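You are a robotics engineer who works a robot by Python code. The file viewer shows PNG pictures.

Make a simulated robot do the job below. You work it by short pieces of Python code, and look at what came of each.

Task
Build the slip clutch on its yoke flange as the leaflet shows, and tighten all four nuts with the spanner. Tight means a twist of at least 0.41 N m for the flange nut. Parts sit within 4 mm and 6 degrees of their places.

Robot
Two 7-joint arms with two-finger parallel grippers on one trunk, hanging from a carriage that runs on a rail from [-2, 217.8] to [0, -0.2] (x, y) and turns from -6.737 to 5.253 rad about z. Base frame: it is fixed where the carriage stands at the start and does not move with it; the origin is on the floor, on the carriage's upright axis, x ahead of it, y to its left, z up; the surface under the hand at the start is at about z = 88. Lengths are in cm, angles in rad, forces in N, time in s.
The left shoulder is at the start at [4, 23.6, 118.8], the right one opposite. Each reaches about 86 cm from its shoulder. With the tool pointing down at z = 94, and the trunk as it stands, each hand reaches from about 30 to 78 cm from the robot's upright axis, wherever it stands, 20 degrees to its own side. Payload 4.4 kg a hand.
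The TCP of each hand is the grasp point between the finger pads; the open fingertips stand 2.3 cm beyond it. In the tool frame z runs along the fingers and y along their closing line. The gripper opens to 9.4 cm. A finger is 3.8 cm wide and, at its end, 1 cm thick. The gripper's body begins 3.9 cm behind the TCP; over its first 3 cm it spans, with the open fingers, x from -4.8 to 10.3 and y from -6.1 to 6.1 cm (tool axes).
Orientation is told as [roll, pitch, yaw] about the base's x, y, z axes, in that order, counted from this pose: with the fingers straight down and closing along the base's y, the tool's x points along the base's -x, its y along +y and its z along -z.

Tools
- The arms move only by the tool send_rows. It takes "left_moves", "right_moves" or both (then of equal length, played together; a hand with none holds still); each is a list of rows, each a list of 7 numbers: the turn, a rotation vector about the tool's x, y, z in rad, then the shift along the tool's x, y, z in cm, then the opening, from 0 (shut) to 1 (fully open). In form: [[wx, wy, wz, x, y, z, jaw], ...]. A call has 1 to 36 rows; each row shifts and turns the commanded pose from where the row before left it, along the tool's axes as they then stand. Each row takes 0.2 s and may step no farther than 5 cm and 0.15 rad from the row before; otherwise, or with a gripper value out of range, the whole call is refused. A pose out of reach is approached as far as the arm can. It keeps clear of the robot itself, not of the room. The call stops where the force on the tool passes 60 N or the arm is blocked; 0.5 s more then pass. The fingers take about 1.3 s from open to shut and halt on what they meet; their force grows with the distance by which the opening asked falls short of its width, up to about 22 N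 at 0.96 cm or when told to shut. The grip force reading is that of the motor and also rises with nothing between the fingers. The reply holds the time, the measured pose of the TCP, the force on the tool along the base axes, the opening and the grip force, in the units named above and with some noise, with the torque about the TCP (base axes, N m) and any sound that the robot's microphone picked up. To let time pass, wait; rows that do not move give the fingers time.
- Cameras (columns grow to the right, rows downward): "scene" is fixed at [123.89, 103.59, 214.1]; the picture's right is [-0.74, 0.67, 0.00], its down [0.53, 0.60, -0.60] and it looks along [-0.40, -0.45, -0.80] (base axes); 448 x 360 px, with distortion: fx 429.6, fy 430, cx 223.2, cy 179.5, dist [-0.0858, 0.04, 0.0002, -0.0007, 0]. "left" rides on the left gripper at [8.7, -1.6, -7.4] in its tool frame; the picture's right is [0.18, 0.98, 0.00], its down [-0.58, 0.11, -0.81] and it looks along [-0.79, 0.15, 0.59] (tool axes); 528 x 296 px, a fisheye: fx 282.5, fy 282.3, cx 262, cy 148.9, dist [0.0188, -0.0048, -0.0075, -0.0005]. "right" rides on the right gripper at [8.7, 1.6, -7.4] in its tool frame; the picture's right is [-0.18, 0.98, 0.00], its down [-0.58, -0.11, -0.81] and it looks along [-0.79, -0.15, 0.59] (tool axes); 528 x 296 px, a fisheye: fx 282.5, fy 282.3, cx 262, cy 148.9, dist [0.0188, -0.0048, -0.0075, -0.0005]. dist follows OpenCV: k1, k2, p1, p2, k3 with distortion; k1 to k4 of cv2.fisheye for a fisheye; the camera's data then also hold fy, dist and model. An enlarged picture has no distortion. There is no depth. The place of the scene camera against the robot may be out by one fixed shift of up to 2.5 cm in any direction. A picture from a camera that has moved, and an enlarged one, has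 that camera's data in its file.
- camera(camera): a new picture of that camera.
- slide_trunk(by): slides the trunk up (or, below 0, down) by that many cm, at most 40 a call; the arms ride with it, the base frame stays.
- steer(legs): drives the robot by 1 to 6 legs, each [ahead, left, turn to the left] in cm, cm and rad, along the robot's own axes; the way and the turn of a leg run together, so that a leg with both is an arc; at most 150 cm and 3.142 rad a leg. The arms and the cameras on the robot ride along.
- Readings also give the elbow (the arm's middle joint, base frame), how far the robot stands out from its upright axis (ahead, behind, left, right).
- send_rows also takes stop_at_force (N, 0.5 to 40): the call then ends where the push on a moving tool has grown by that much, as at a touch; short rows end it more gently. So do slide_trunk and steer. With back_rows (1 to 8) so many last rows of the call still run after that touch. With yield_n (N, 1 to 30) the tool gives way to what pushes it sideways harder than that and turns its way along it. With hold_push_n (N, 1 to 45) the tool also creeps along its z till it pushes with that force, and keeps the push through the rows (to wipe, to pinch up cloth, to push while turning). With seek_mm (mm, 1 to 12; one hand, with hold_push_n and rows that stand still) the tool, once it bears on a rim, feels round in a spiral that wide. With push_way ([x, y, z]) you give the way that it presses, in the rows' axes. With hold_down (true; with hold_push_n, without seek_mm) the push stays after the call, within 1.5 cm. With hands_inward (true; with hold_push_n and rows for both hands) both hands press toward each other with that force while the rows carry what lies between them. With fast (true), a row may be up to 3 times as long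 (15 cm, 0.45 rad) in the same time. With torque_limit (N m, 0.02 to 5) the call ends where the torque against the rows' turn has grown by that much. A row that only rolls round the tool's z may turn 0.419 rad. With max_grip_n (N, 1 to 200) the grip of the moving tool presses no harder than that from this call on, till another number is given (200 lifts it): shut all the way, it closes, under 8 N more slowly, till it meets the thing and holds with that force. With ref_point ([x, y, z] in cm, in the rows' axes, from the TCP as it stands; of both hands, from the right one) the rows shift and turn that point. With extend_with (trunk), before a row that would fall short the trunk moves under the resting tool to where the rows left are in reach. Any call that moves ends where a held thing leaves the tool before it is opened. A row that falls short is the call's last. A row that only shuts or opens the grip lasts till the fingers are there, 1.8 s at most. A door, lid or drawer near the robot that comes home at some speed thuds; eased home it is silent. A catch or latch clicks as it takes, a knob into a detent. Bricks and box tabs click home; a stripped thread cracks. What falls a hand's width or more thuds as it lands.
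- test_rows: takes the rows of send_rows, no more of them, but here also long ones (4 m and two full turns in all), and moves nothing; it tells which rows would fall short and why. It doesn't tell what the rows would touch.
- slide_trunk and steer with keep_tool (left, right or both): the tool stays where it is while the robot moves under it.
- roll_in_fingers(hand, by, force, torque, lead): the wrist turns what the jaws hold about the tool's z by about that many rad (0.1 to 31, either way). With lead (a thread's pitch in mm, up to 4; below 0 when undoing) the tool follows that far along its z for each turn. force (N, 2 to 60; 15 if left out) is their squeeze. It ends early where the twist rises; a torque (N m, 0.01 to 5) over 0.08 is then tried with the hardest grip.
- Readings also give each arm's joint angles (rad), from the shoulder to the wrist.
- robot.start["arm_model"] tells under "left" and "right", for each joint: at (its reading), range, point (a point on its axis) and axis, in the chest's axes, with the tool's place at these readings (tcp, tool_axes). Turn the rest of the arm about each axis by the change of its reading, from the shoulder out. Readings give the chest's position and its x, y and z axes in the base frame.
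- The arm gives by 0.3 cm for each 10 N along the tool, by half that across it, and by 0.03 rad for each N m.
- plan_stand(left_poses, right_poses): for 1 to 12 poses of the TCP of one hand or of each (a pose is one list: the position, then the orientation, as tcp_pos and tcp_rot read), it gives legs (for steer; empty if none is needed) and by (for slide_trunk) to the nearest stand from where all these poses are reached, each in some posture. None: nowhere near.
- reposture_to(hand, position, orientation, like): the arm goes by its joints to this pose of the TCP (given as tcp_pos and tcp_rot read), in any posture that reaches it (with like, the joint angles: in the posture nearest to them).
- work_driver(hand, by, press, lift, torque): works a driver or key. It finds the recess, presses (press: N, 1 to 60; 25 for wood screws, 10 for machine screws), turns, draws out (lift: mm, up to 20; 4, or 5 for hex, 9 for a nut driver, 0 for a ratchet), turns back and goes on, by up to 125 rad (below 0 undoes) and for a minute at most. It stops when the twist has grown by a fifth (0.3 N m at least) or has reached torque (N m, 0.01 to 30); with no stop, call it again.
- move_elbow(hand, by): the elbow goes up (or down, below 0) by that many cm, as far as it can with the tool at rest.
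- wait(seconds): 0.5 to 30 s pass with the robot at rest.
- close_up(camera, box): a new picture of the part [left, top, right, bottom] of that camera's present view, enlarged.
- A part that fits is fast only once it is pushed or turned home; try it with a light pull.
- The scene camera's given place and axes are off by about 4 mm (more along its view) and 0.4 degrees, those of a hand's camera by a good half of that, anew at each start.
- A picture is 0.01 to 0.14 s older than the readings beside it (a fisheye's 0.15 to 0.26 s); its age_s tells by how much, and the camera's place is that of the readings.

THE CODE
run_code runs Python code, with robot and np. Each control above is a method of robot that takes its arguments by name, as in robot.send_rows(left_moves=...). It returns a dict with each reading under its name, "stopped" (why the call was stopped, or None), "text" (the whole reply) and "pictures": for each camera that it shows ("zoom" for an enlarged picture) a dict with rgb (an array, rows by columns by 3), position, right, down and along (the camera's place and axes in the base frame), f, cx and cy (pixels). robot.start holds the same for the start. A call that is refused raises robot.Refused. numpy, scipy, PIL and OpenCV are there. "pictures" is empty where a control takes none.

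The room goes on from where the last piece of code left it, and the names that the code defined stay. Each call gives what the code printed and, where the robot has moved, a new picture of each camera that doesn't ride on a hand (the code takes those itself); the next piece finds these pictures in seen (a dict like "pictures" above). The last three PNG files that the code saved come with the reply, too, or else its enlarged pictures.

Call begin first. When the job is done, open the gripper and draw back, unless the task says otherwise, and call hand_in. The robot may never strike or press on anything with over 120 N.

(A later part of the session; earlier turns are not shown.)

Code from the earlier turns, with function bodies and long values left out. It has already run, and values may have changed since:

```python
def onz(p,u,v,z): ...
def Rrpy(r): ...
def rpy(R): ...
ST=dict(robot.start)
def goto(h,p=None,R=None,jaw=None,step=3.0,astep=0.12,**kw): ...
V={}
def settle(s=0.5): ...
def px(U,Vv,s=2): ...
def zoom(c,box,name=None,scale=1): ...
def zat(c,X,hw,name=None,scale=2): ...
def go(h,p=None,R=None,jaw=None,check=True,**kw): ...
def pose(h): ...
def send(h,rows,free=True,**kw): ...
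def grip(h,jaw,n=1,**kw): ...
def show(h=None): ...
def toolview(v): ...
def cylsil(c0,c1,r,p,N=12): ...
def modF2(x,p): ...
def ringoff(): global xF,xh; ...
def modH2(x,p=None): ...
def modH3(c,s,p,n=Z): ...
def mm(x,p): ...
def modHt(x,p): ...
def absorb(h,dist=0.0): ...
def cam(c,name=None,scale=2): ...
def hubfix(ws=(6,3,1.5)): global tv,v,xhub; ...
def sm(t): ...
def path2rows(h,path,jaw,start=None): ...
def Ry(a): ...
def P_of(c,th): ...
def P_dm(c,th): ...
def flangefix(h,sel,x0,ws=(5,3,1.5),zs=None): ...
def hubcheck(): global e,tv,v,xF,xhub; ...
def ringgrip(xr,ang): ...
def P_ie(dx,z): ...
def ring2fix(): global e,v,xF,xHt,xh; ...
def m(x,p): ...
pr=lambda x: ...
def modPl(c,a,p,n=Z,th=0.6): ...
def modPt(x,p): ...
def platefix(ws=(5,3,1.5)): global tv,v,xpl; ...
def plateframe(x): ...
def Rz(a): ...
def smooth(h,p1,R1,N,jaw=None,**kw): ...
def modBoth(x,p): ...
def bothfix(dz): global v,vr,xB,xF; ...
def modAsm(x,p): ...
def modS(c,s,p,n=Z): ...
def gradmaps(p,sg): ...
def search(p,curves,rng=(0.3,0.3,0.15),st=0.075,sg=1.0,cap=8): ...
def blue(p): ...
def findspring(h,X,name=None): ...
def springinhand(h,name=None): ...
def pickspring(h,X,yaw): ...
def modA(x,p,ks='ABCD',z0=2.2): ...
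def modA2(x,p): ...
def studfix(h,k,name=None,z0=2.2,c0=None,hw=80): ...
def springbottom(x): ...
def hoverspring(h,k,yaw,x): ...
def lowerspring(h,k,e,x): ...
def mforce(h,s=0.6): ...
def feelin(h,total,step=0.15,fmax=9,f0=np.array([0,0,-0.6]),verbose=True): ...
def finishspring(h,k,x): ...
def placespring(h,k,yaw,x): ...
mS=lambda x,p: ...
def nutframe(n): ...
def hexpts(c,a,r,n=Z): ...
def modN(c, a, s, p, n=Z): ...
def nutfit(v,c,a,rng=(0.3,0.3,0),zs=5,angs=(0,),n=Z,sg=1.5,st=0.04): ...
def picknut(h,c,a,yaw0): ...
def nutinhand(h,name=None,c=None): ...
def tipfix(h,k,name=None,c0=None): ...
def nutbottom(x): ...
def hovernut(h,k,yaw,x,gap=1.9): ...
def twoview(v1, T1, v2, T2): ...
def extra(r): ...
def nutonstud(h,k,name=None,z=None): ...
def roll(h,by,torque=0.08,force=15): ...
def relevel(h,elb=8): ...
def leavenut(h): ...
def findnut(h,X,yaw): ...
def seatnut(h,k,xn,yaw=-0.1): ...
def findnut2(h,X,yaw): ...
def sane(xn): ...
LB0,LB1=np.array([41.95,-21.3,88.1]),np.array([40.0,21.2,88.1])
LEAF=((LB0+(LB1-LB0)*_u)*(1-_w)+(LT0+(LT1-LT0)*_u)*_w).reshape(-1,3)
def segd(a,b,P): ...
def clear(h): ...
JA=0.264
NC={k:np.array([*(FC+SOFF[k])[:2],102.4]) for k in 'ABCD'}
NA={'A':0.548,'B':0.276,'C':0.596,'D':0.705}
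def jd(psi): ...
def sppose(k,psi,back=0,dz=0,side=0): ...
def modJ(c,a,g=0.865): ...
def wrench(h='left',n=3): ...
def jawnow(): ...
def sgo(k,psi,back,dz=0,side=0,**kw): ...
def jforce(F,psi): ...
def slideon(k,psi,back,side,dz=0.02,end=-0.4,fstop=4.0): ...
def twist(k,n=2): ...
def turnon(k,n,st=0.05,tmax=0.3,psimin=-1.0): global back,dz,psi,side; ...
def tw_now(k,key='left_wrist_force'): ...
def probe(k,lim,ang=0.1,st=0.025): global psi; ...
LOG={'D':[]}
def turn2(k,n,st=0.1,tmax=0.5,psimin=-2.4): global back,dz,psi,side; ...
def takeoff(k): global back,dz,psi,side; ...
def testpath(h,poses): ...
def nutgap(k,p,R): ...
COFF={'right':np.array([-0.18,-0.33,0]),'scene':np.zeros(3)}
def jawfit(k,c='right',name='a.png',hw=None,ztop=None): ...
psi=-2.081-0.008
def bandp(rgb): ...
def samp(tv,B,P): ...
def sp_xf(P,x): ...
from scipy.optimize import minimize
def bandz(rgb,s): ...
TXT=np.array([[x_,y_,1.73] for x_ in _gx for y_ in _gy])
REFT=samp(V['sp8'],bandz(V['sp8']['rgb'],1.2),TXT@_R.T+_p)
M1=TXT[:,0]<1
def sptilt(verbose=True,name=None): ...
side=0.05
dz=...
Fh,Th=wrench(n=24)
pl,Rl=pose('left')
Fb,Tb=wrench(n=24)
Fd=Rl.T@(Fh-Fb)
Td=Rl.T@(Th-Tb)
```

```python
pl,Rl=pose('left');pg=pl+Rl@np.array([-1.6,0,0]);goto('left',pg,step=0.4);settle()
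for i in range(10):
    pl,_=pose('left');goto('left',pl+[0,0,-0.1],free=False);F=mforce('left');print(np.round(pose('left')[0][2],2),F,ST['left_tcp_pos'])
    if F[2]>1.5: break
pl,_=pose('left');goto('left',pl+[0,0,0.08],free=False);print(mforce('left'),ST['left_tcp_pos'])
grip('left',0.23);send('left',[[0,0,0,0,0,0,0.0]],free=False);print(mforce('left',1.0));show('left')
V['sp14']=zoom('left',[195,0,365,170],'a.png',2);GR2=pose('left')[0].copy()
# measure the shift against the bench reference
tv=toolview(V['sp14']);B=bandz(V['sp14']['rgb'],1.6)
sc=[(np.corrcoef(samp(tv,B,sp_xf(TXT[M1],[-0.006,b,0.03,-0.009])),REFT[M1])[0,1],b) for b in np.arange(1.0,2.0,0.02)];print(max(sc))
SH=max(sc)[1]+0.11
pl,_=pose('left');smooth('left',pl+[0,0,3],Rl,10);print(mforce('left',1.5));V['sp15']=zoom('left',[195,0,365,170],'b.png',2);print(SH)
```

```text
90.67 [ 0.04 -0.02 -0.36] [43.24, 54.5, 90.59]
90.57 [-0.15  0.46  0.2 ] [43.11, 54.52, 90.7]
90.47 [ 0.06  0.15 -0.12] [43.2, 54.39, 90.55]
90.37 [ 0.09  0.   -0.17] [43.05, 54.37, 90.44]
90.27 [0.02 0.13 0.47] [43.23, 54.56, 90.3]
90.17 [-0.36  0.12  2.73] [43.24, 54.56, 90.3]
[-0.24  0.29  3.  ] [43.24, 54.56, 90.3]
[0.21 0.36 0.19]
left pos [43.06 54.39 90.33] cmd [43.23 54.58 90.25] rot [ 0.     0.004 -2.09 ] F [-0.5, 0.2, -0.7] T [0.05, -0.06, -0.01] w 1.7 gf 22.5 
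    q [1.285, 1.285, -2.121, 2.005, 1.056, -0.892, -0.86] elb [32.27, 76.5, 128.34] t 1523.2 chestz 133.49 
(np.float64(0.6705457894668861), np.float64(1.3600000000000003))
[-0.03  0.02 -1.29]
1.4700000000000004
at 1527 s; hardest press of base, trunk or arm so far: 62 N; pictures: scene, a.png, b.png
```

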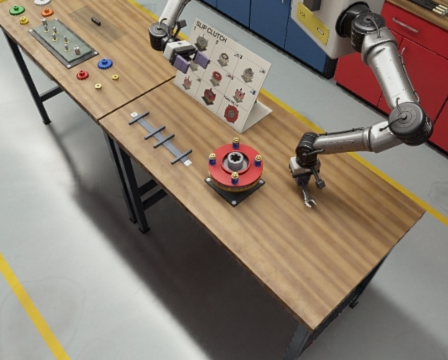

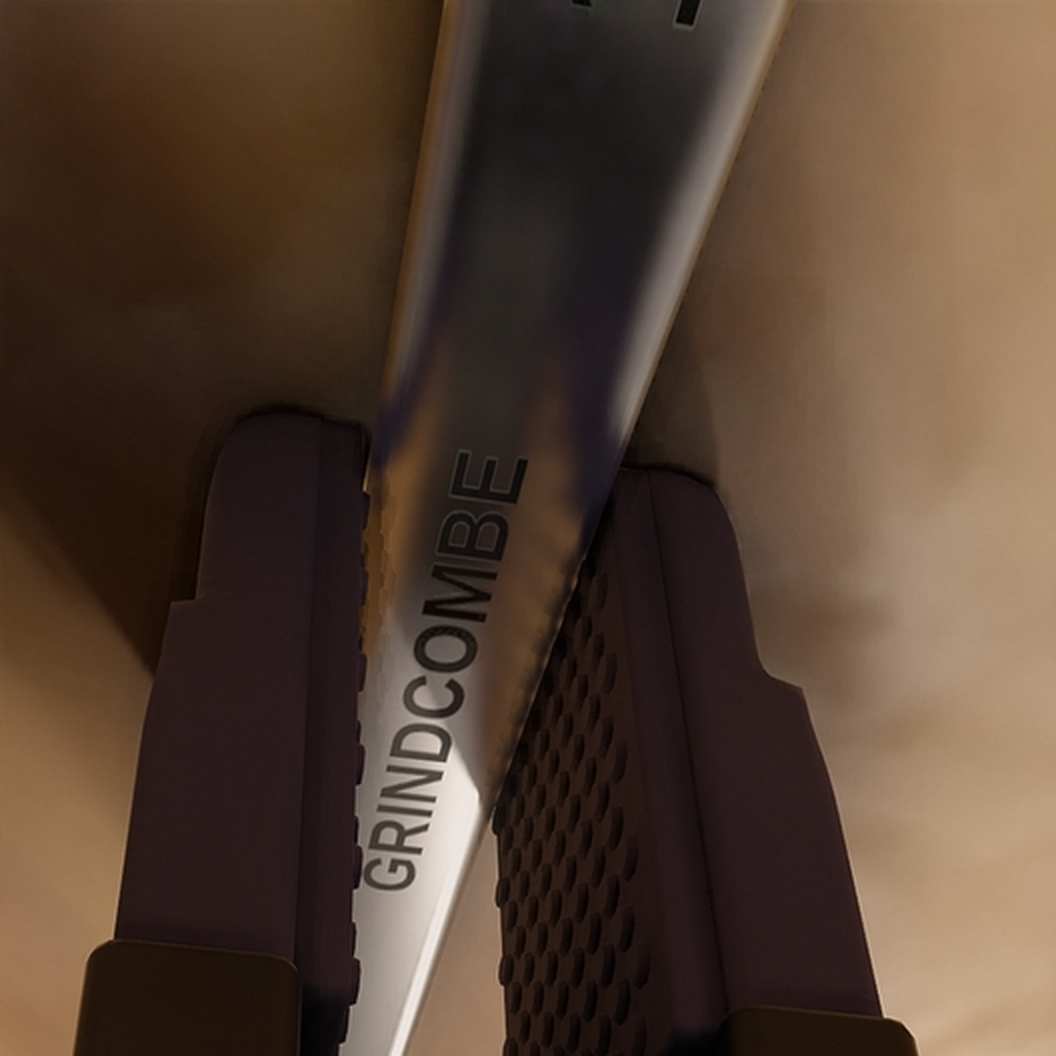

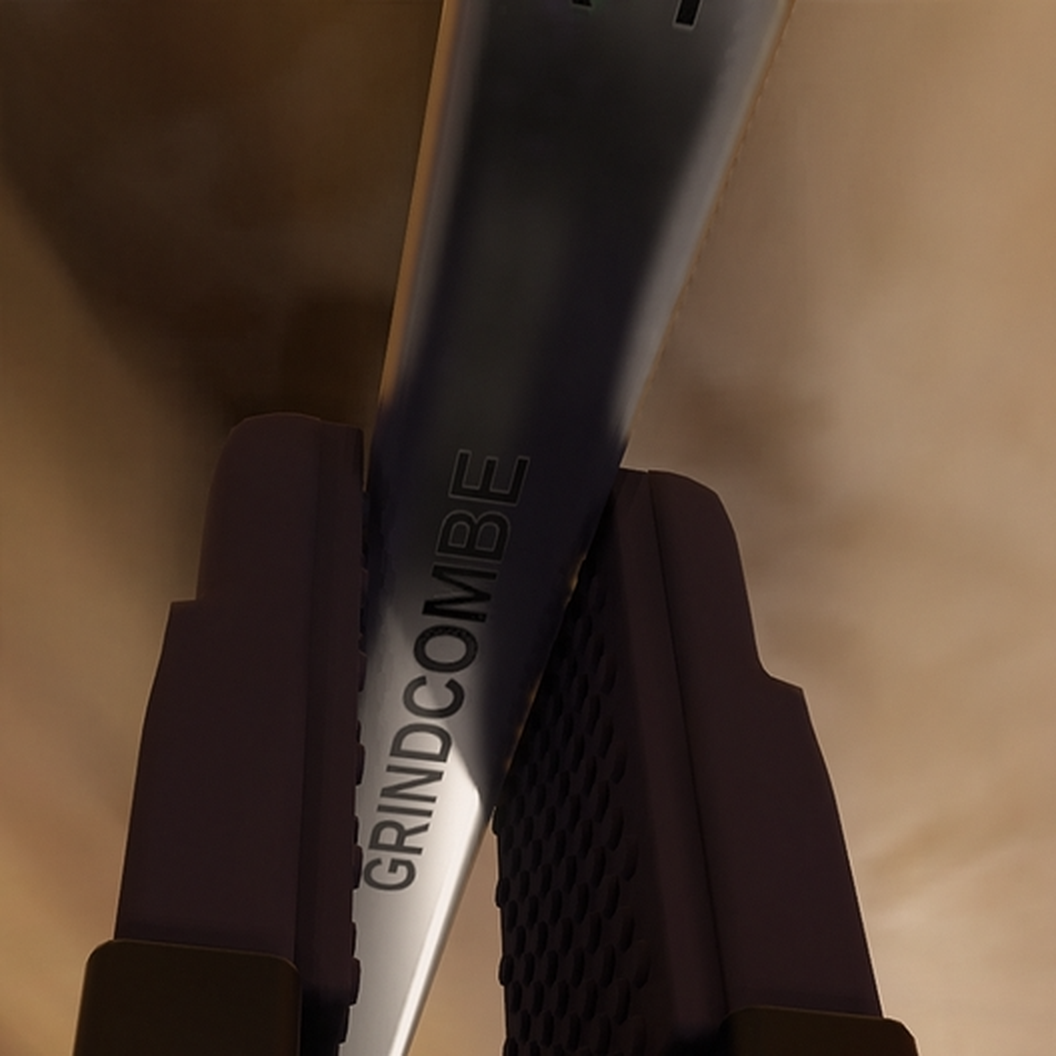

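```python
SEAT=np.array([9.98,-0.25,1.96]);PIV=np.array([1.3,0,1.96])
_gx=np.concatenate([np.arange(-2.8,2.2,0.04),np.arange(4.4,4.95,0.04)]);_gy=np.arange(-0.44,0.45,0.04)
TXT=np.array([[x_,y_,1.73] for x_ in _gx for y_ in _gy]);REFT=samp(toolview(V['sp14']),bandz(V['sp14']['rgb'],1.6),TXT)
def sptilt(verbose=True,name='z.png'):
    v=zoom('left',[195,0,365,170]);tv=toolview(v);B=bandz(v['rgb'],1.6)
    def sc(x): return -np.corrcoef(samp(tv,B,sp_xf(TXT,x)),REFT)[0,1]
    c_=sorted((sc([a,b,0,0]),(a,b,0,0)) for a in np.arange(-0.14,0.141,0.02) for b in np.arange(-0.3,0.31,0.06))
    S_=[minimize(sc,x0,method='Nelder-Mead',options=dict(initial_simplex=np.vstack([x0,np.array(x0)+np.diag([0.015,0.06,0.04,0.01])]),xatol=1e-3,fatol=1e-4)) for _,x0 in c_[:2]]
    s_=min(S_,key=lambda s:s.fun);x=s_.x;seat=sp_xf(np.array([[9.98,-0.25,1.96]]),x)[0]
    if verbose: print('spanner tilt(head up) %.3f slip %.2f dy %.2f yaw %.3f ncc %.2f'%(*x,-s_.fun),'seat',seat.round(2))
    return x,seat,-s_.fun
def nutgap(k,p,R):
    g=99
    for j in 'ABCD':
        if j==k: continue
        q=R.T@(NC[j]-p)
        for x0,x1,hw_ in ((-1.9,1.9,2.3),(-10,8.5,1.4),(8,11.5,2.2)):
            g=min(g,np.hypot(max(x0-q[0],0,q[0]-x1),max(abs(q[1])-hw_,0))-1.25)
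    return g
sptilt();print([round(nutgap('B',*sppose('B',psi,b)),2) for b in (0,1,2,2.6,3)],psi)
pl,Rl=pose('left');smooth('left',[42,50,109],Rl,26);smooth('left',*sppose('B',psi,2.5,4.5),22);settle();show('left');clear('left')
smooth('left',*sppose('B',psi,2.5,0.8),10);settle();sgo('B',psi,2.4,0.15);F0,T0=wrench(n=4);print(F0,T0);show('left');sptilt()
al,sd,v=jawfit('B','scene',hw=18)
```

```text
spanner tilt(head up) 0.000 slip -0.00 dy 0.00 yaw -0.000 ncc 0.97 seat [ 9.98 -0.25  1.96]
[np.float64(1.7), np.float64(1.44), np.float64(1.25), np.float64(1.31), np.float64(1.43)] -2.089
left pos [ 48.98  31.57 108.88] cmd [ 48.94  31.58 108.87] rot [-0.001  0.002 -2.09 ] F [-0.3, 0.2, -1.3] T [-0.03, 0.03, 0.0] w 1.7 gf 21.8 
    q [1.506, 0.848, -1.744, 2.044, 1.429, -1.396, -0.581] elb [43.82, 63.44, 131.23] t 1537.6 chestz 133.49 
left clearance to leaflet: upper 35.2 fore 28.1 hand 20.9 cam 32.2
[ 0.025  0.    -1.252] [-0.022  0.005  0.   ]
left pos [ 48.71  31.77 104.48] cmd [ 48.84  31.71 104.49] rot [-0.    -0.007 -2.091] F [0.4, 0.7, -1.2] T [0.01, -0.01, 0.03] w 1.7 gf 21.9 
    q [1.464, 0.826, -1.848, 2.0, 1.354, -1.276, -0.576] elb [44.25, 62.66, 130.74] t 1543.3 chestz 134.53 
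spanner tilt(head up) -0.000 slip 0.00 dy -0.00 yaw -0.000 ncc 0.95 seat [ 9.98 -0.25  1.96]
scene vision: along 2.28 side 0.012  nut corner 0.264 jaw 0.270 | arm: along 2.40 side -0.050 dz 0.11 [-1.39 -0.58]
at 1543 s; hardest press of base, trunk or arm so far: 62 N; pictures: scene, a.png
```

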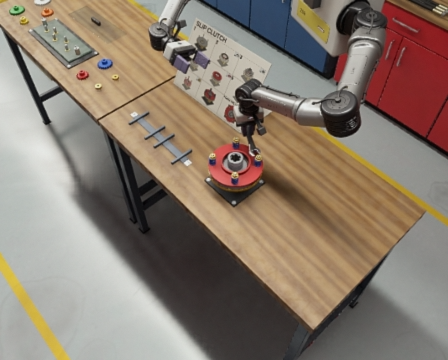

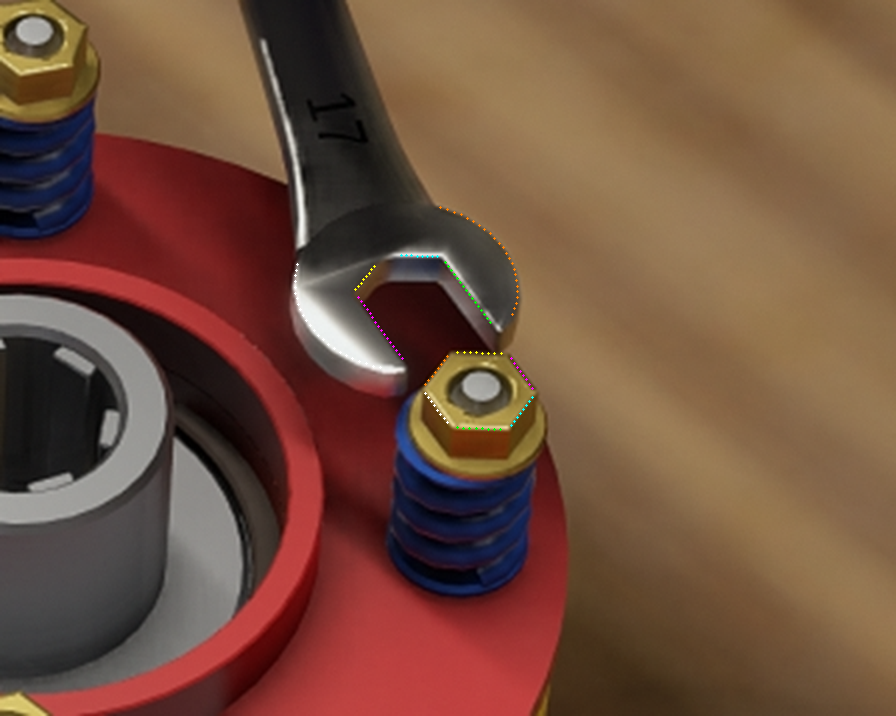

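```python
def slideon(k,psi,back,side,dz=0.1,end=-0.3,verbose=True):
    out=[]
    while back>end:
        back-=0.22 if (back>2.2 or 0.65<back<1.45) else 0.1
        sgo(k,psi,back,dz,side,free=False);F,Tq=wrench(n=1);f=jforce(F-F0,psi);out.append('%.2f:(%.1f %.1f %.1f)'%(back,*f))
        if back>1.2 and f[0]<-1.5 or abs(f[1])>1.2:
            for i in range(3):
                mz=(Tq-T0)[2];fs=0.5*f[1]+0.5*mz/0.1
                if abs(fs)<0.45 and f[0]>-1.5: break
                side+=np.sign(fs)*0.05;sgo(k,psi,back,dz,side,free=False);F,Tq=wrench(n=1);f=jforce(F-F0,psi);out.append('[s%.2f (%.1f %.1f %.1f)]'%(side,*f))
        if back<0.6 and f[0]<-1.4: print(' '.join(out));return back,side,True
        if f[0]<-3.5 or abs(f[2])>1.8: break
    print(' '.join(out));return back,side,False
dz=0.12
back,side,ok=slideon('B',psi,2.3,0.03,dz);print(back,side,ok)
back+=0.1;sgo('B',psi,back,dz,side,free=False);sptilt()
al,sd,v=jawfit('B','scene',hw=14);show('left')
```

```text
2.08:(0.3 -0.3 -0.1) 1.98:(-0.3 -0.2 -0.1) 1.88:(0.2 -0.3 0.3) 1.78:(-0.3 -0.1 -0.3) 1.68:(0.4 0.3 0.2) 1.58:(-0.0 1.1 -0.2) 1.48:(0.1 0.9 0.4) 1.38:(0.3 0.5 0.1) 1.16:(0.4 0.4 -0.4) 0.94:(0.0 0.3 0.2) 0.72:(-0.1 -0.2 -0.2) 0.50:(-0.0 0.9 -0.3) 0.40:(-0.1 0.1 0.2) 0.30:(-0.1 -0.8 0.1) 0.20:(0.1 -0.5 -0.1) 0.10:(-2.1 0.4 -0.2)
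0.09999999999999915 0.03 True
spanner tilt(head up) -0.000 slip 0.00 dy -0.00 yaw -0.000 ncc 0.96 seat [ 9.98 -0.25  1.96]
scene vision: along 0.05 side 0.085  nut corner 0.274 jaw 0.274 | arm: along 0.20 side -0.030 dz 0.12 [-1.37 -0.57]
left pos [ 49.42  33.9  104.4 ] cmd [ 49.41  33.83 104.48] rot [-0.002  0.004 -2.086] F [-1.2, 0.5, -0.7] T [0.0, 0.03, 0.13] w 1.7 gf 22.2 
    q [1.464, 0.874, -1.85, 2.002, 1.349, -1.276, -0.618] elb [43.15, 64.34, 130.9] t 1559.9 chestz 134.53
at 1560 s; hardest press of base, trunk or arm so far: 62 N; pictures: scene, a.png
```

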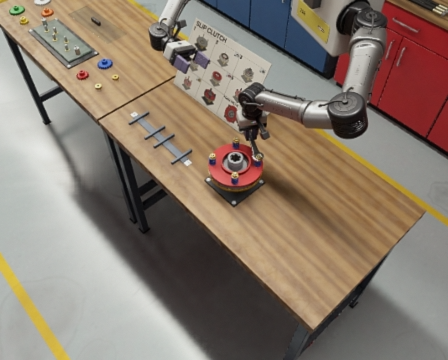

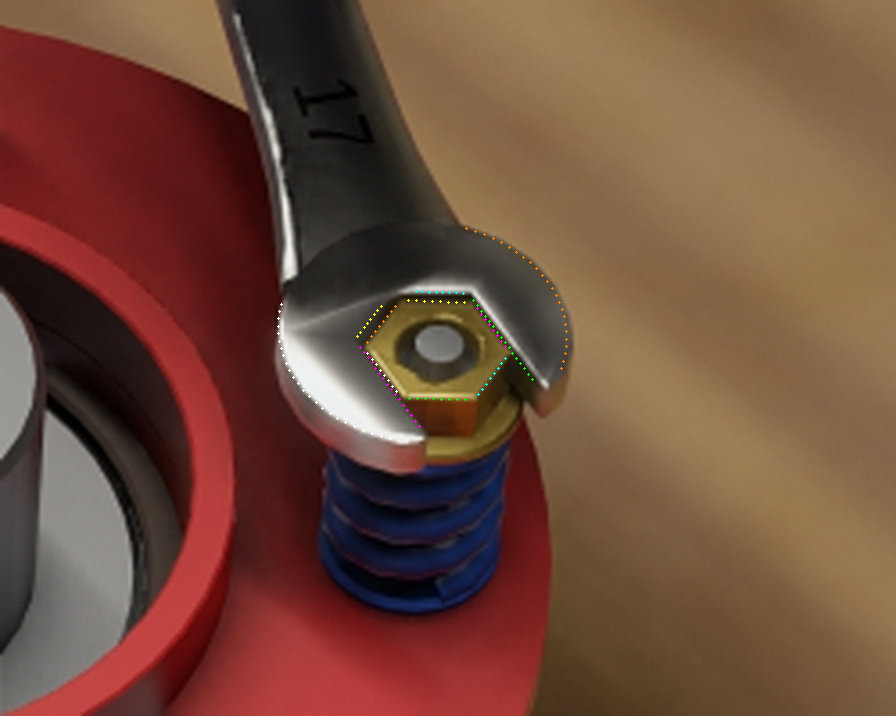

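```python
TOT={'D':2.97}
def turn2(k,n,st=0.1,tmax=0.5,psimin=-2.4):
    global psi,back,side,dz
    for i in range(n):
        if psi-st<psimin-1e-6: print('end of swing');break
        m=max(2,int(round(st/0.025)));path=[sppose(k,psi-st*(j+1)/m,back,dz,side) for j in range(m)]
        if min(nutgap(k,*q) for q in path)<0.7: print('too near another nut');break
        psi-=st;TOT[k]=TOT.get(k,-0.06)+st
        r=send('left',path2rows('left',path,0.0),free=False);t=tw_now(k);Tz=ST['left_torque'][2]
        settle(0.5);t2=tw_now(k,'left_mean force');f=jforce(np.array(ST['left_mean force'])-F0,psi);Tz2=ST['left_torque'][2]
        LOG.setdefault(k,[]).append((TOT[k],t,t2));yerr=(ST['left_tcp_rot'][2]-psi+np.pi)%(2*np.pi)-np.pi
        print('psi %.2f (%+.3f) tot %.2f twist %.2f then %.2f Tz %.2f'%(psi,yerr,TOT[k],t,t2,Tz),np.round(f,1),'w',ST['left_width'],'b %.2f s %.2f dz %.2f'%(back,side,dz),'q7',ST['left_joint angles'][6],'elb',np.round(ST['left_elbow']))
        if r['stopped'] or (t>tmax and t2>0.75*tmax) or t>tmax+0.2 or abs(yerr)>0.04: break
        side+=np.clip(0.3*((Tz+Tz2)/2-0.25*(t+t2)/2),-0.07,0.07)
        if f[0]<-1.8-5*t2: back+=0.04
        if f[0]>-0.2 and back>0.1: back-=0.02
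        if f[2]>1.2: dz+=0.04
side=0.06
turn2('B',12,0.118,0.58,-3.55);sptilt();clear('left')
v=zat('scene',NC['B']+COFF['scene'],16,'a.png');v=zat('right',NC['B']+COFF['right'],25,'b.png')
```

```text
psi -2.21 (-0.004) tot 0.06 twist 0.14 then 0.11 Tz 0.03 [-1.  -1.1 -0.7] w 1.71 b 0.20 s 0.06 dz 0.12 q7 -0.723 elb [ 43.  65. 131.]
psi -2.32 (-0.001) tot 0.18 twist 0.31 then 0.15 Tz -0.09 [-2.1 -2.2 -0.2] w 1.71 b 0.20 s 0.05 dz 0.12 q7 -0.826 elb [ 42.  66. 131.]
psi -2.44 (+0.003) tot 0.29 twist 0.21 then 0.13 Tz 0.07 [-3.6  0.6 -1.1] w 1.7 b 0.20 s 0.00 dz 0.12 q7 -0.93 elb [ 42.  67. 131.]
psi -2.56 (-0.002) tot 0.41 twist 0.20 then 0.22 Tz 0.06 [-3.4 -1.2  0.8] w 1.7 b 0.24 s 0.02 dz 0.12 q7 -1.044 elb [ 41.  68. 132.]
psi -2.68 (+0.004) tot 0.53 twist 0.15 then 0.27 Tz -0.01 [-1.6 -1.7  0.8] w 1.7 b 0.28 s 0.01 dz 0.12 q7 -1.155 elb [ 41.  68. 132.]
psi -2.80 (+0.003) tot 0.65 twist 0.25 then 0.21 Tz 0.07 [-2.9 -0.9 -1. ] w 1.7 b 0.28 s 0.00 dz 0.12 q7 -1.286 elb [ 40.  70. 132.]
psi -2.91 (-0.000) tot 0.77 twist 0.36 then 0.32 Tz 0.04 [-0.9 -2.8 -2.1] w 1.7 b 0.32 s 0.01 dz 0.12 q7 -1.421 elb [ 39.  70. 132.]
psi -3.03 (+0.004) tot 0.88 twist 0.38 then 0.30 Tz 0.13 [-1.9 -1.3 -1.6] w 1.7 b 0.32 s -0.01 dz 0.12 q7 -1.553 elb [ 38.  71. 132.]
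psi -3.15 (+0.003) tot 1.00 twist 0.50 then 0.41 Tz 0.09 [-0.9 -2.2 -0.6] w 1.7 b 0.32 s 0.00 dz 0.12 q7 -1.7 elb [ 38.  72. 132.]
psi -3.27 (+0.005) tot 1.12 twist 0.39 then 0.32 Tz 0.09 [-0.8 -2.9  1.4] w 1.7 b 0.32 s 0.01 dz 0.12 q7 -1.848 elb [ 36.  74. 132.]
psi -3.39 (-0.003) tot 1.24 twist 0.41 then 0.34 Tz -0.01 [-1.3 -3.4 -1.3] w 1.7 b 0.32 s -0.00 dz 0.16 q7 -2.016 elb [ 36.  74. 133.]
psi -3.50 (+0.004) tot 1.36 twist 0.49 then 0.38 Tz 0.05 [-0.5 -3.4 -0.9] w 1.7 b 0.32 s -0.04 dz 0.16 q7 -2.164 elb [ 35.  75. 133.]
spanner tilt(head up) -0.000 slip -0.00 dy 0.05 yaw 0.012 ncc 0.55 seat [ 9.98 -0.09  1.96]
left clearance to leaflet: upper 36.2 fore 32.3 hand 27.7 cam 32.1
at 1582 s; hardest press of base, trunk or arm so far: 62 N; pictures: scene, a.png, b.png
```

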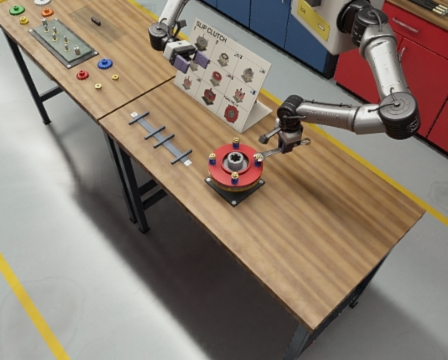

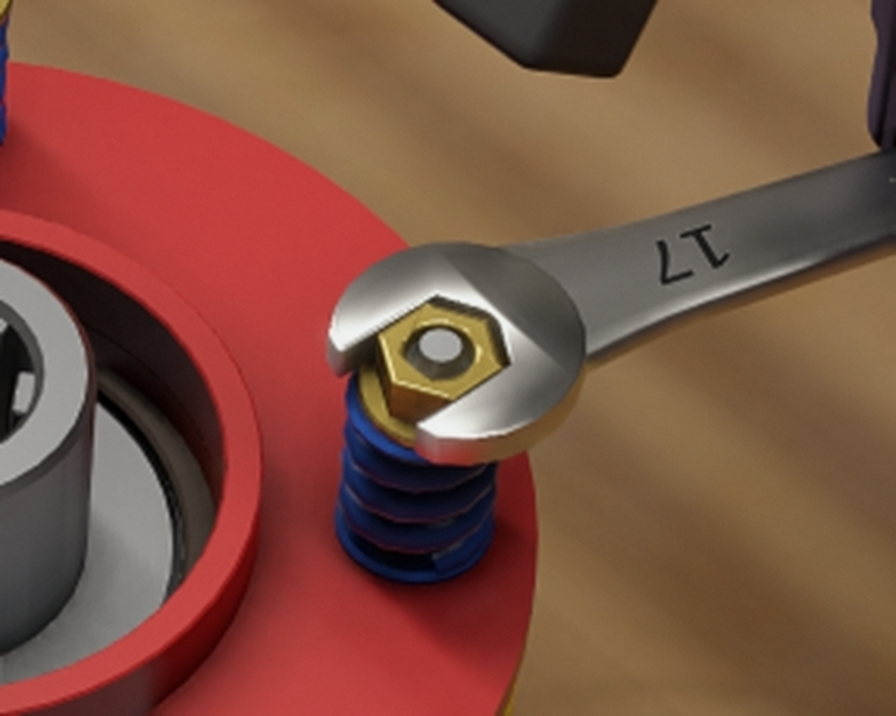

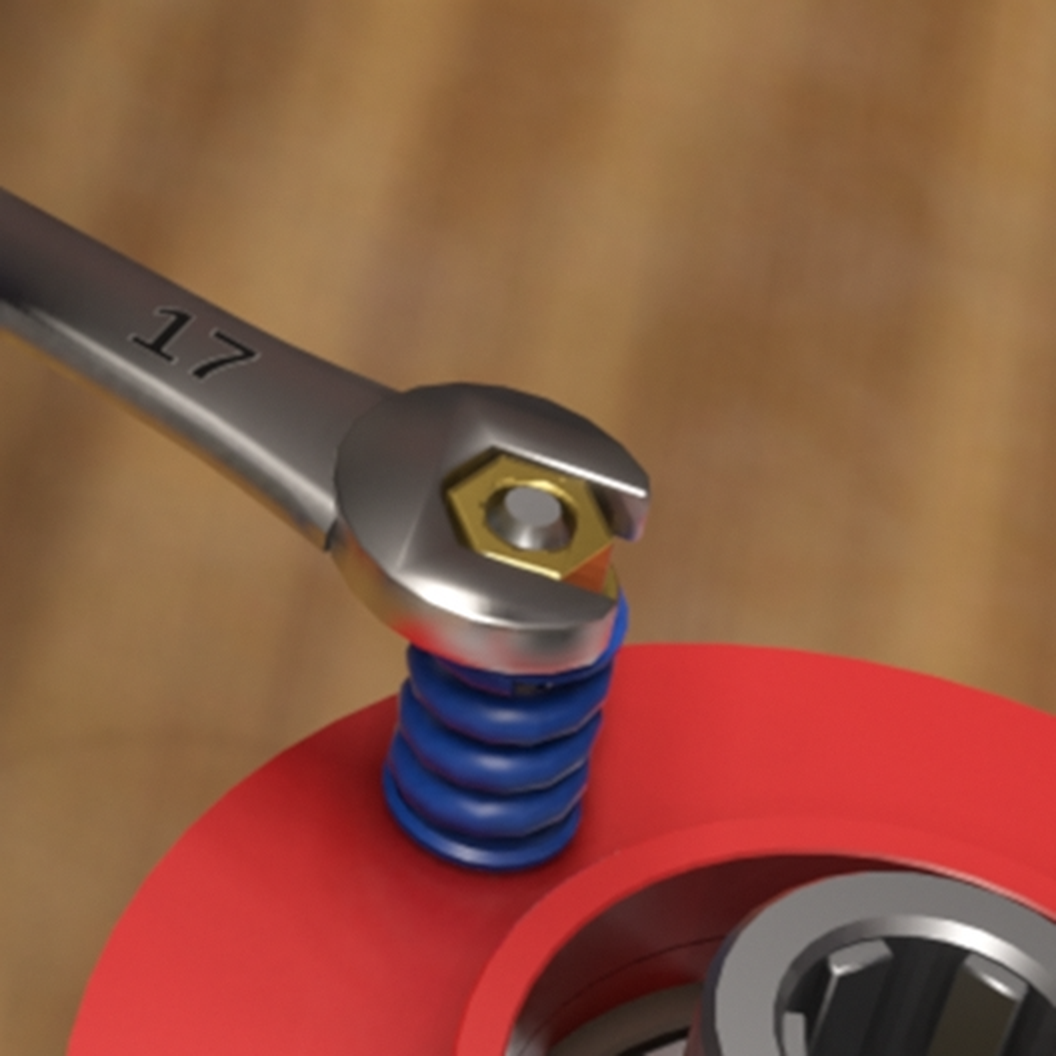

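```python
turn2('B',5,0.112,0.62,-4.08);sptilt();clear('left')
A_=np.array(LOG['B']);print(np.polyval(np.polyfit(A_[:,0],A_[:,1],1),A_[-1,0]),np.polyfit(A_[:,0],A_[:,1],1),np.polyfit(A_[:,0],A_[:,2],1))
v=zat('right',NC['B']+COFF['right'],25,'b.png')
```

```text
psi -3.62 (+0.002) tot 1.47 twist 0.37 then 0.22 Tz 0.06 [-0.3 -2.2 -0.7] w 1.7 b 0.32 s -0.06 dz 0.16 q7 -2.314 elb [ 34.  75. 133.]
psi -3.73 (+0.007) tot 1.58 twist 0.51 then 0.41 Tz 0.16 [-0.8 -2.9  1. ] w 1.71 b 0.32 s -0.07 dz 0.16 q7 -2.459 elb [ 34.  76. 133.]
psi -3.84 (+0.004) tot 1.69 twist 0.49 then 0.46 Tz 0.09 [-0.4 -3.8 -0.5] w 1.71 b 0.32 s -0.07 dz 0.16 q7 -2.62 elb [ 33.  76. 133.]
psi -3.95 (+0.003) tot 1.80 twist 0.49 then 0.42 Tz 0.06 [-1.7 -3.6 -1.1] w 1.7 b 0.32 s -0.08 dz 0.16 q7 -2.777 elb [ 33.  76. 133.]
psi -4.06 (+0.004) tot 1.92 twist 0.63 then 0.45 Tz 0.17 [ 1.8 -3.8 -0.7] w 1.71 b 0.32 s -0.10 dz 0.16 q7 -2.923 elb [ 32.  77. 134.]
spanner tilt(head up) 0.019 slip -0.06 dy 0.08 yaw 0.011 ncc 0.35 seat [ 9.92 -0.07  1.8 ]
left clearance to leaflet: upper 36.2 fore 37.6 hand 33.1 cam 32.4
0.5625476687929325 [0.21  0.159] [0.166 0.135]
at 1590 s; hardest press of base, trunk or arm so far: 62 N; pictures: scene, b.png
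```

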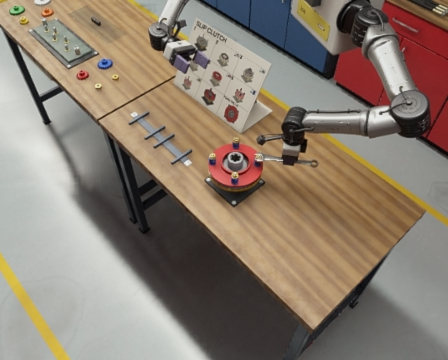

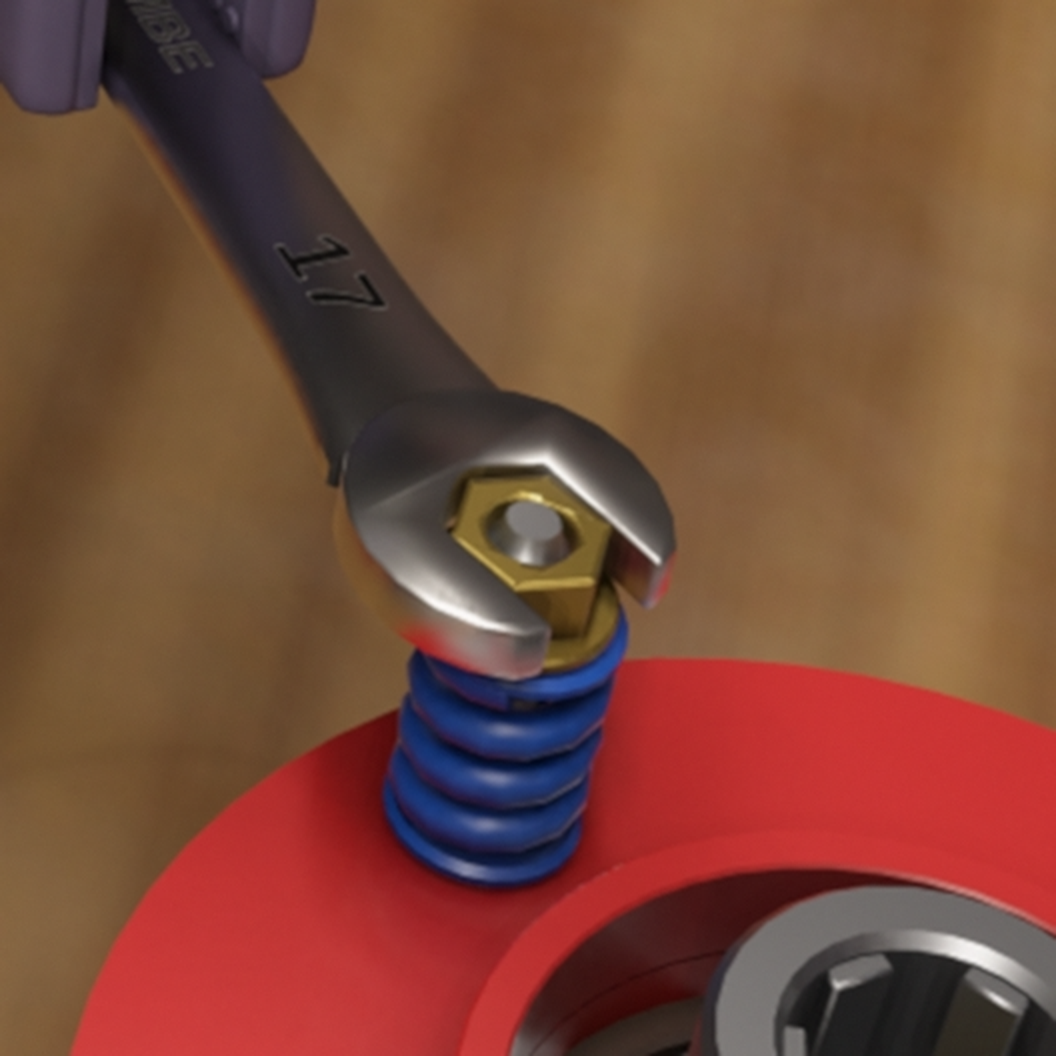

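```python
NA['B']=(psi+JA+0.06)%(np.pi/3)
takeoff('B');sptilt()
go('right',[54,5,126],pose('right')[1],step=2);settle();show('right');clear('right')
psi=0.548-JA-np.pi/3-0.008;print(psi,[round(nutgap('A',*sppose('A',a,b)),2) for a,b in ((psi,0),(psi,2.6),(-3.9,0))])
print(testpath('left',[sppose('A',a,2.6,6) for a in (-3.5,-2.2,psi)]+[sppose('A',a,0,0) for a in np.linspace(psi,-3.8,7)]))
```

```text
unloaded -0.02 [ 0.  -1.9 -0.4]
   side -0.20 twist 0.00 [-0.7 -2.1 -0.8]
   side -0.25 twist -0.03 [ 0.3 -1.1 -0.6]
   side -0.30 twist -0.05 [ 0.4 -0.6 -0.3]
   back 0.6 twist 0.01 [ 0.2 -0.4 -0.2]
   back 1.0 twist -0.03 [-0.2  0.5 -0. ]
   back 1.6 twist 0.00 [ 0.3 -0.2 -0. ]
   back 2.2 twist -0.03 [-0.   0.1 -0. ]
left pos [ 45.21  51.86 109.37] cmd [ 45.13  51.78 109.36] rot [ 0.    -0.004  2.266] F [0.5, 0.2, -0.6] T [0.05, 0.02, 0.0] w 1.7 gf 21.8 
    q [1.587, 1.428, -1.904, 2.238, 1.374, -1.323, -2.885] elb [28.83, 78.96, 134.04] t 1602.6 chestz 135.15 
spanner tilt(head up) -0.006 slip 0.02 dy 0.07 yaw 0.026 ncc 0.37 seat [10.    0.05  2.02]
right pos [ 54.09   5.03 125.87] cmd [ 54.02   5.   125.95] rot [ 1.165  1.141 -0.283] F [0.4, -0.1, 0.0] T [0.03, -0.02, -0.02] w 9.38 gf 0.0 
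    q [1.553, 0.483, -1.717, 1.253, -0.084, 1.175, -2.065] elb [25.44, -22.82, 133.29] t 1604.4 chestz 134.46 
right clearance to leaflet: upper 19.1 fore 18.5 hand 30.2 cam 32.9
-0.7711975511965976 [np.float64(3.99), np.float64(4.03), np.float64(4.55)]
(22, 'every row is in reach')
at 1604 s; hardest press of base, trunk or arm so far: 62 N; pictures: scene, 2463_zoom.png
```

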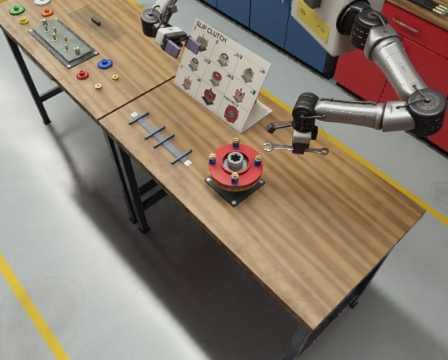

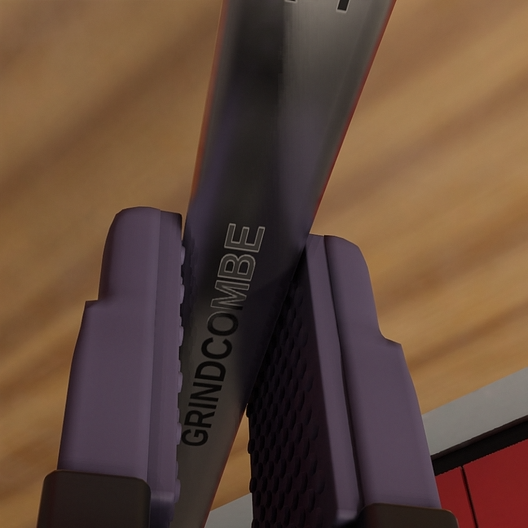

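```python
v=V['sp7'];c1=onz(v,*px(316,58),88.1);print(c1,onz(v,*px(356,345),88.1),onz(V['sp4'],*px(409,2),88.1),onz(V['sp4'],*px(392,340),88.1))
off=c1-LB1;off[2]=0;print(off)
LEAF=LEAF+np.array([max(off[0],0),max(off[1],0),0])
def tailgap(p,R): return segd(p+R@np.array([-8.5,0,1.96]),p+R@np.array([0,0,1.96]),LEAF)-1.4
for a in np.arange(-1.8,-3.6,-0.2): print('%.1f'%a,[round(tailgap(*sppose('A',a,b,z_)),1).item() for b,z_ in ((0.3,0),(1.5,0),(2.9,0),(2.6,6))])
```

```text
[41.948 21.217 88.1  ] [42.564  4.043 88.1  ] [42.082 19.833 88.1  ] [42.919 -1.43  88.1  ]
[1.948 0.017 0.   ]
-1.8 [12.7, 12.7, 12.7, 15.6]
-2.0 [9.6, 9.4, 9.1, 12.1]
-2.2 [6.8, 6.4, 5.9, 9.0]
-2.4 [4.4, 3.9, 3.2, 6.2]
-2.6 [2.6, 1.8, 0.9, 4.0]
-2.8 [3.6, 2.7, 1.6, 3.5]
-3.0 [6.8, 6.2, 5.7, 6.4]
-3.2 [10.5, 10.1, 9.8, 10.3]
-3.4 [13.9, 13.6, 13.3, 14.3]
at 1604 s; hardest press of base, trunk or arm so far: 62 N; pictures: none, as the robot has not moved
```

```python
smooth('left',[55,40,111],Rrpy([0,0,-2.4]),26);smooth('left',*sppose('A',psi,2.6,5.5),28);settle();show('left');clear('left')
smooth('left',*sppose('A',psi,2.6,0.8),12);settle();sgo('A',psi,2.4,0.15);F0,T0=wrench(n=4);print(F0,T0);show('left');sptilt()
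al,sd,v=jawfit('A','right',hw=26)
v=zat('scene',NC['A']+COFF['scene'],20,'b.png');v=cam('right','c.png')
```

```text
left pos [ 63.96  23.85 110.11] cmd [ 63.97  23.83 110.08] rot [ 0.002 -0.001 -0.775] F [0.5, 0.2, -1.2] T [-0.01, 0.01, -0.02] w 1.7 gf 22.4 
    q [1.52, 0.52, -1.73, 1.354, 1.566, -1.382, 0.363] elb [47.47, 51.37, 132.61] t 1616.1 chestz 134.56 
left clearance to leaflet: upper 33.8 fore 36.2 hand 30.1 cam 29.5
[ 0.097  0.06  -1.337] [-0.007 -0.     0.   ]
left pos [ 63.71  23.98 104.55] cmd [ 63.74  23.97 104.52] rot [ 0.002 -0.002 -0.764] F [-0.2, 0.3, -0.8] T [0.0, -0.02, -0.01] w 1.7 gf 22.2 
    q [1.431, 0.504, -1.742, 1.316, 1.508, -1.309, 0.365] elb [47.27, 50.89, 128.92] t 1622.2 chestz 134.56 
spanner tilt(head up) -0.006 slip 0.02 dy -0.01 yaw -0.001 ncc 0.89 seat [10.   -0.26  2.01]
right vision: along 2.33 side -0.176  nut corner 0.552 jaw 0.586 | arm: along 2.38 side -0.044 dz 0.15 [-0.17 -0.27]
at 1622 s; hardest press of base, trunk or arm so far: 62 N; pictures: scene, a.png, b.png, c.png
```

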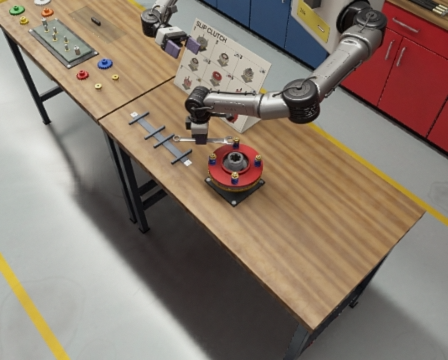

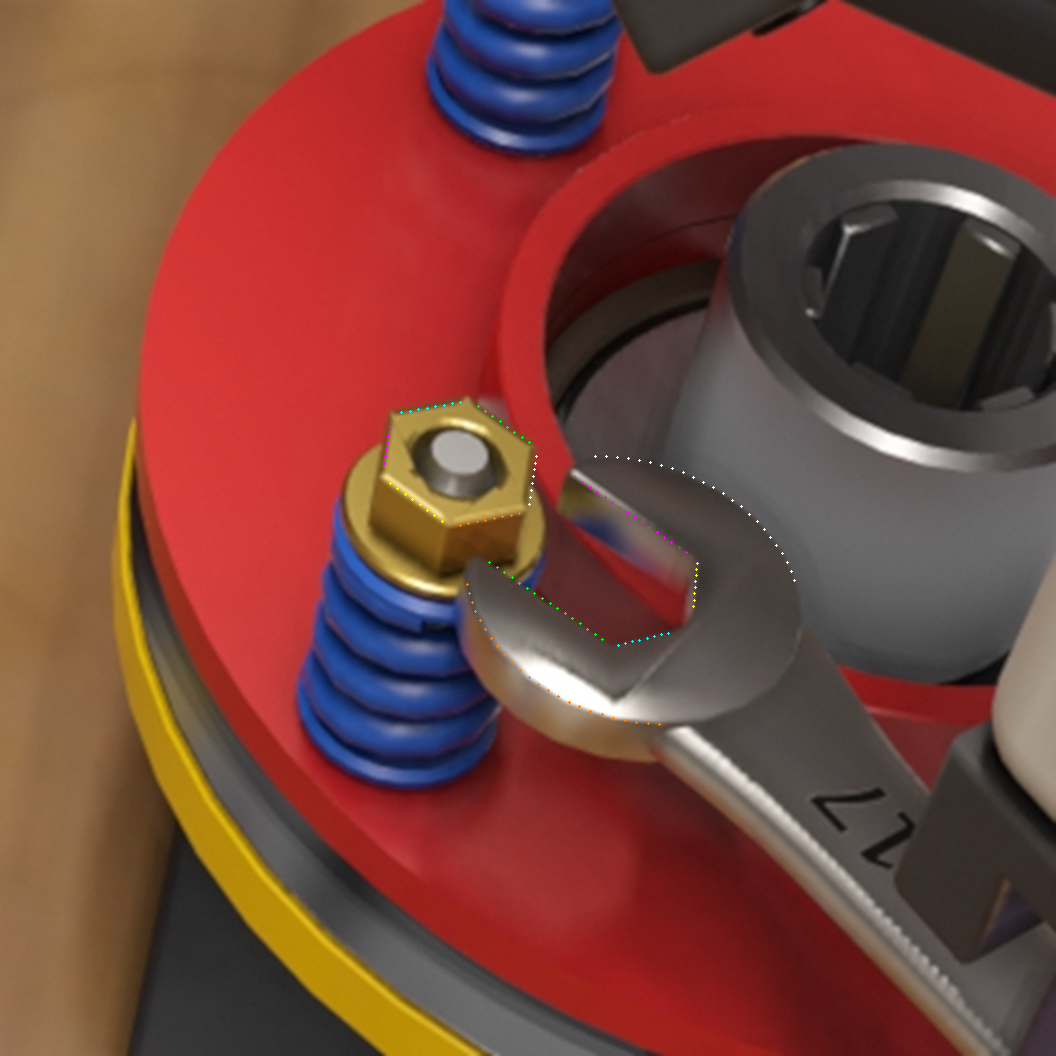

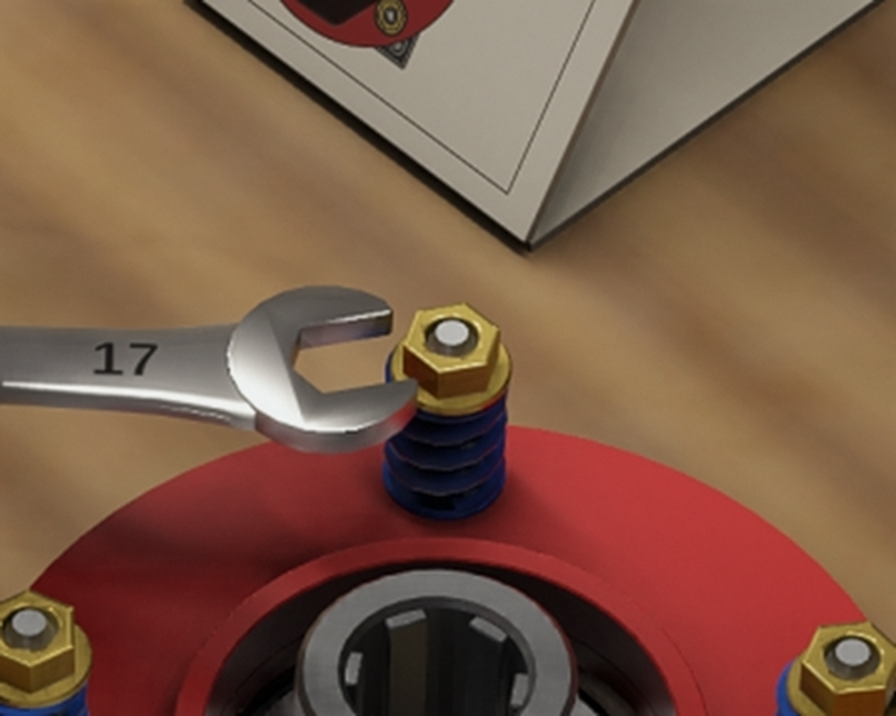

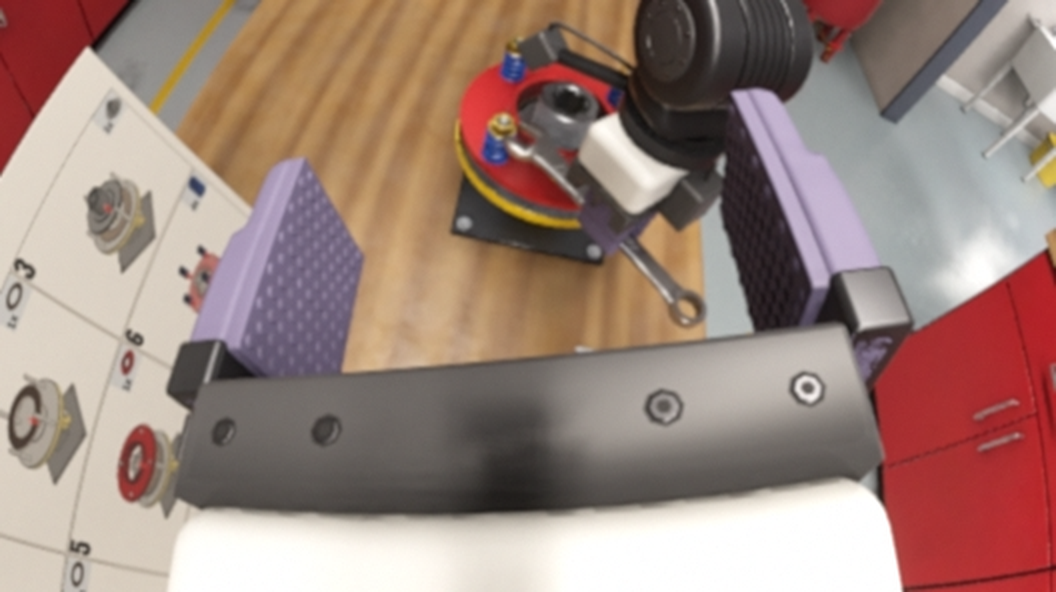

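```python
def both(k,names=('a.png','b.png')):
    sw,aj=jawnow();d=np.array([np.cos(aj),np.sin(aj)]);n=np.array([-d[1],d[0]]);A_=[];b_=[]
    for c,nm,hw in (('right',names[0],24),('scene',names[1],18)):
        al,sd,v=jawfit(k,c,nm,hw);u=sw+COFF[c]-v['position'];u=u[:2]/(-u[2])
        A_+=[[1,0,-u@d],[0,1,-u@n]];b_+=[al,sd]
    x=np.linalg.lstsq(np.array(A_),np.array(b_),rcond=None)[0]
    print('along %.2f side %.3f jaw top above nut top %.2f'%(x[0],x[1],sw[2]+0.4+x[2]-102.75),'res',np.round(np.array(A_)@x-b_,2));return x[0],x[1],sw[2]+0.4+x[2]-102.75,-((NC[k]-sw)[:2]@n)
al,sd,hh,s0=both('A')
```

```text
right vision: along 2.33 side -0.175  nut corner 0.549 jaw 0.587 | arm: along 2.38 side -0.044 dz 0.15 [-0.17 -0.28]
scene vision: along 2.30 side 0.139  nut corner 0.548 jaw 0.533 | arm: along 2.38 side -0.044 dz 0.15 [-1.34 -0.66]
along 2.26 side -0.016 jaw top above nut top 0.02 res [-0. -0.  0.  0.]
at 1622 s; hardest press of base, trunk or arm so far: 62 N; pictures: a.png, b.png
```

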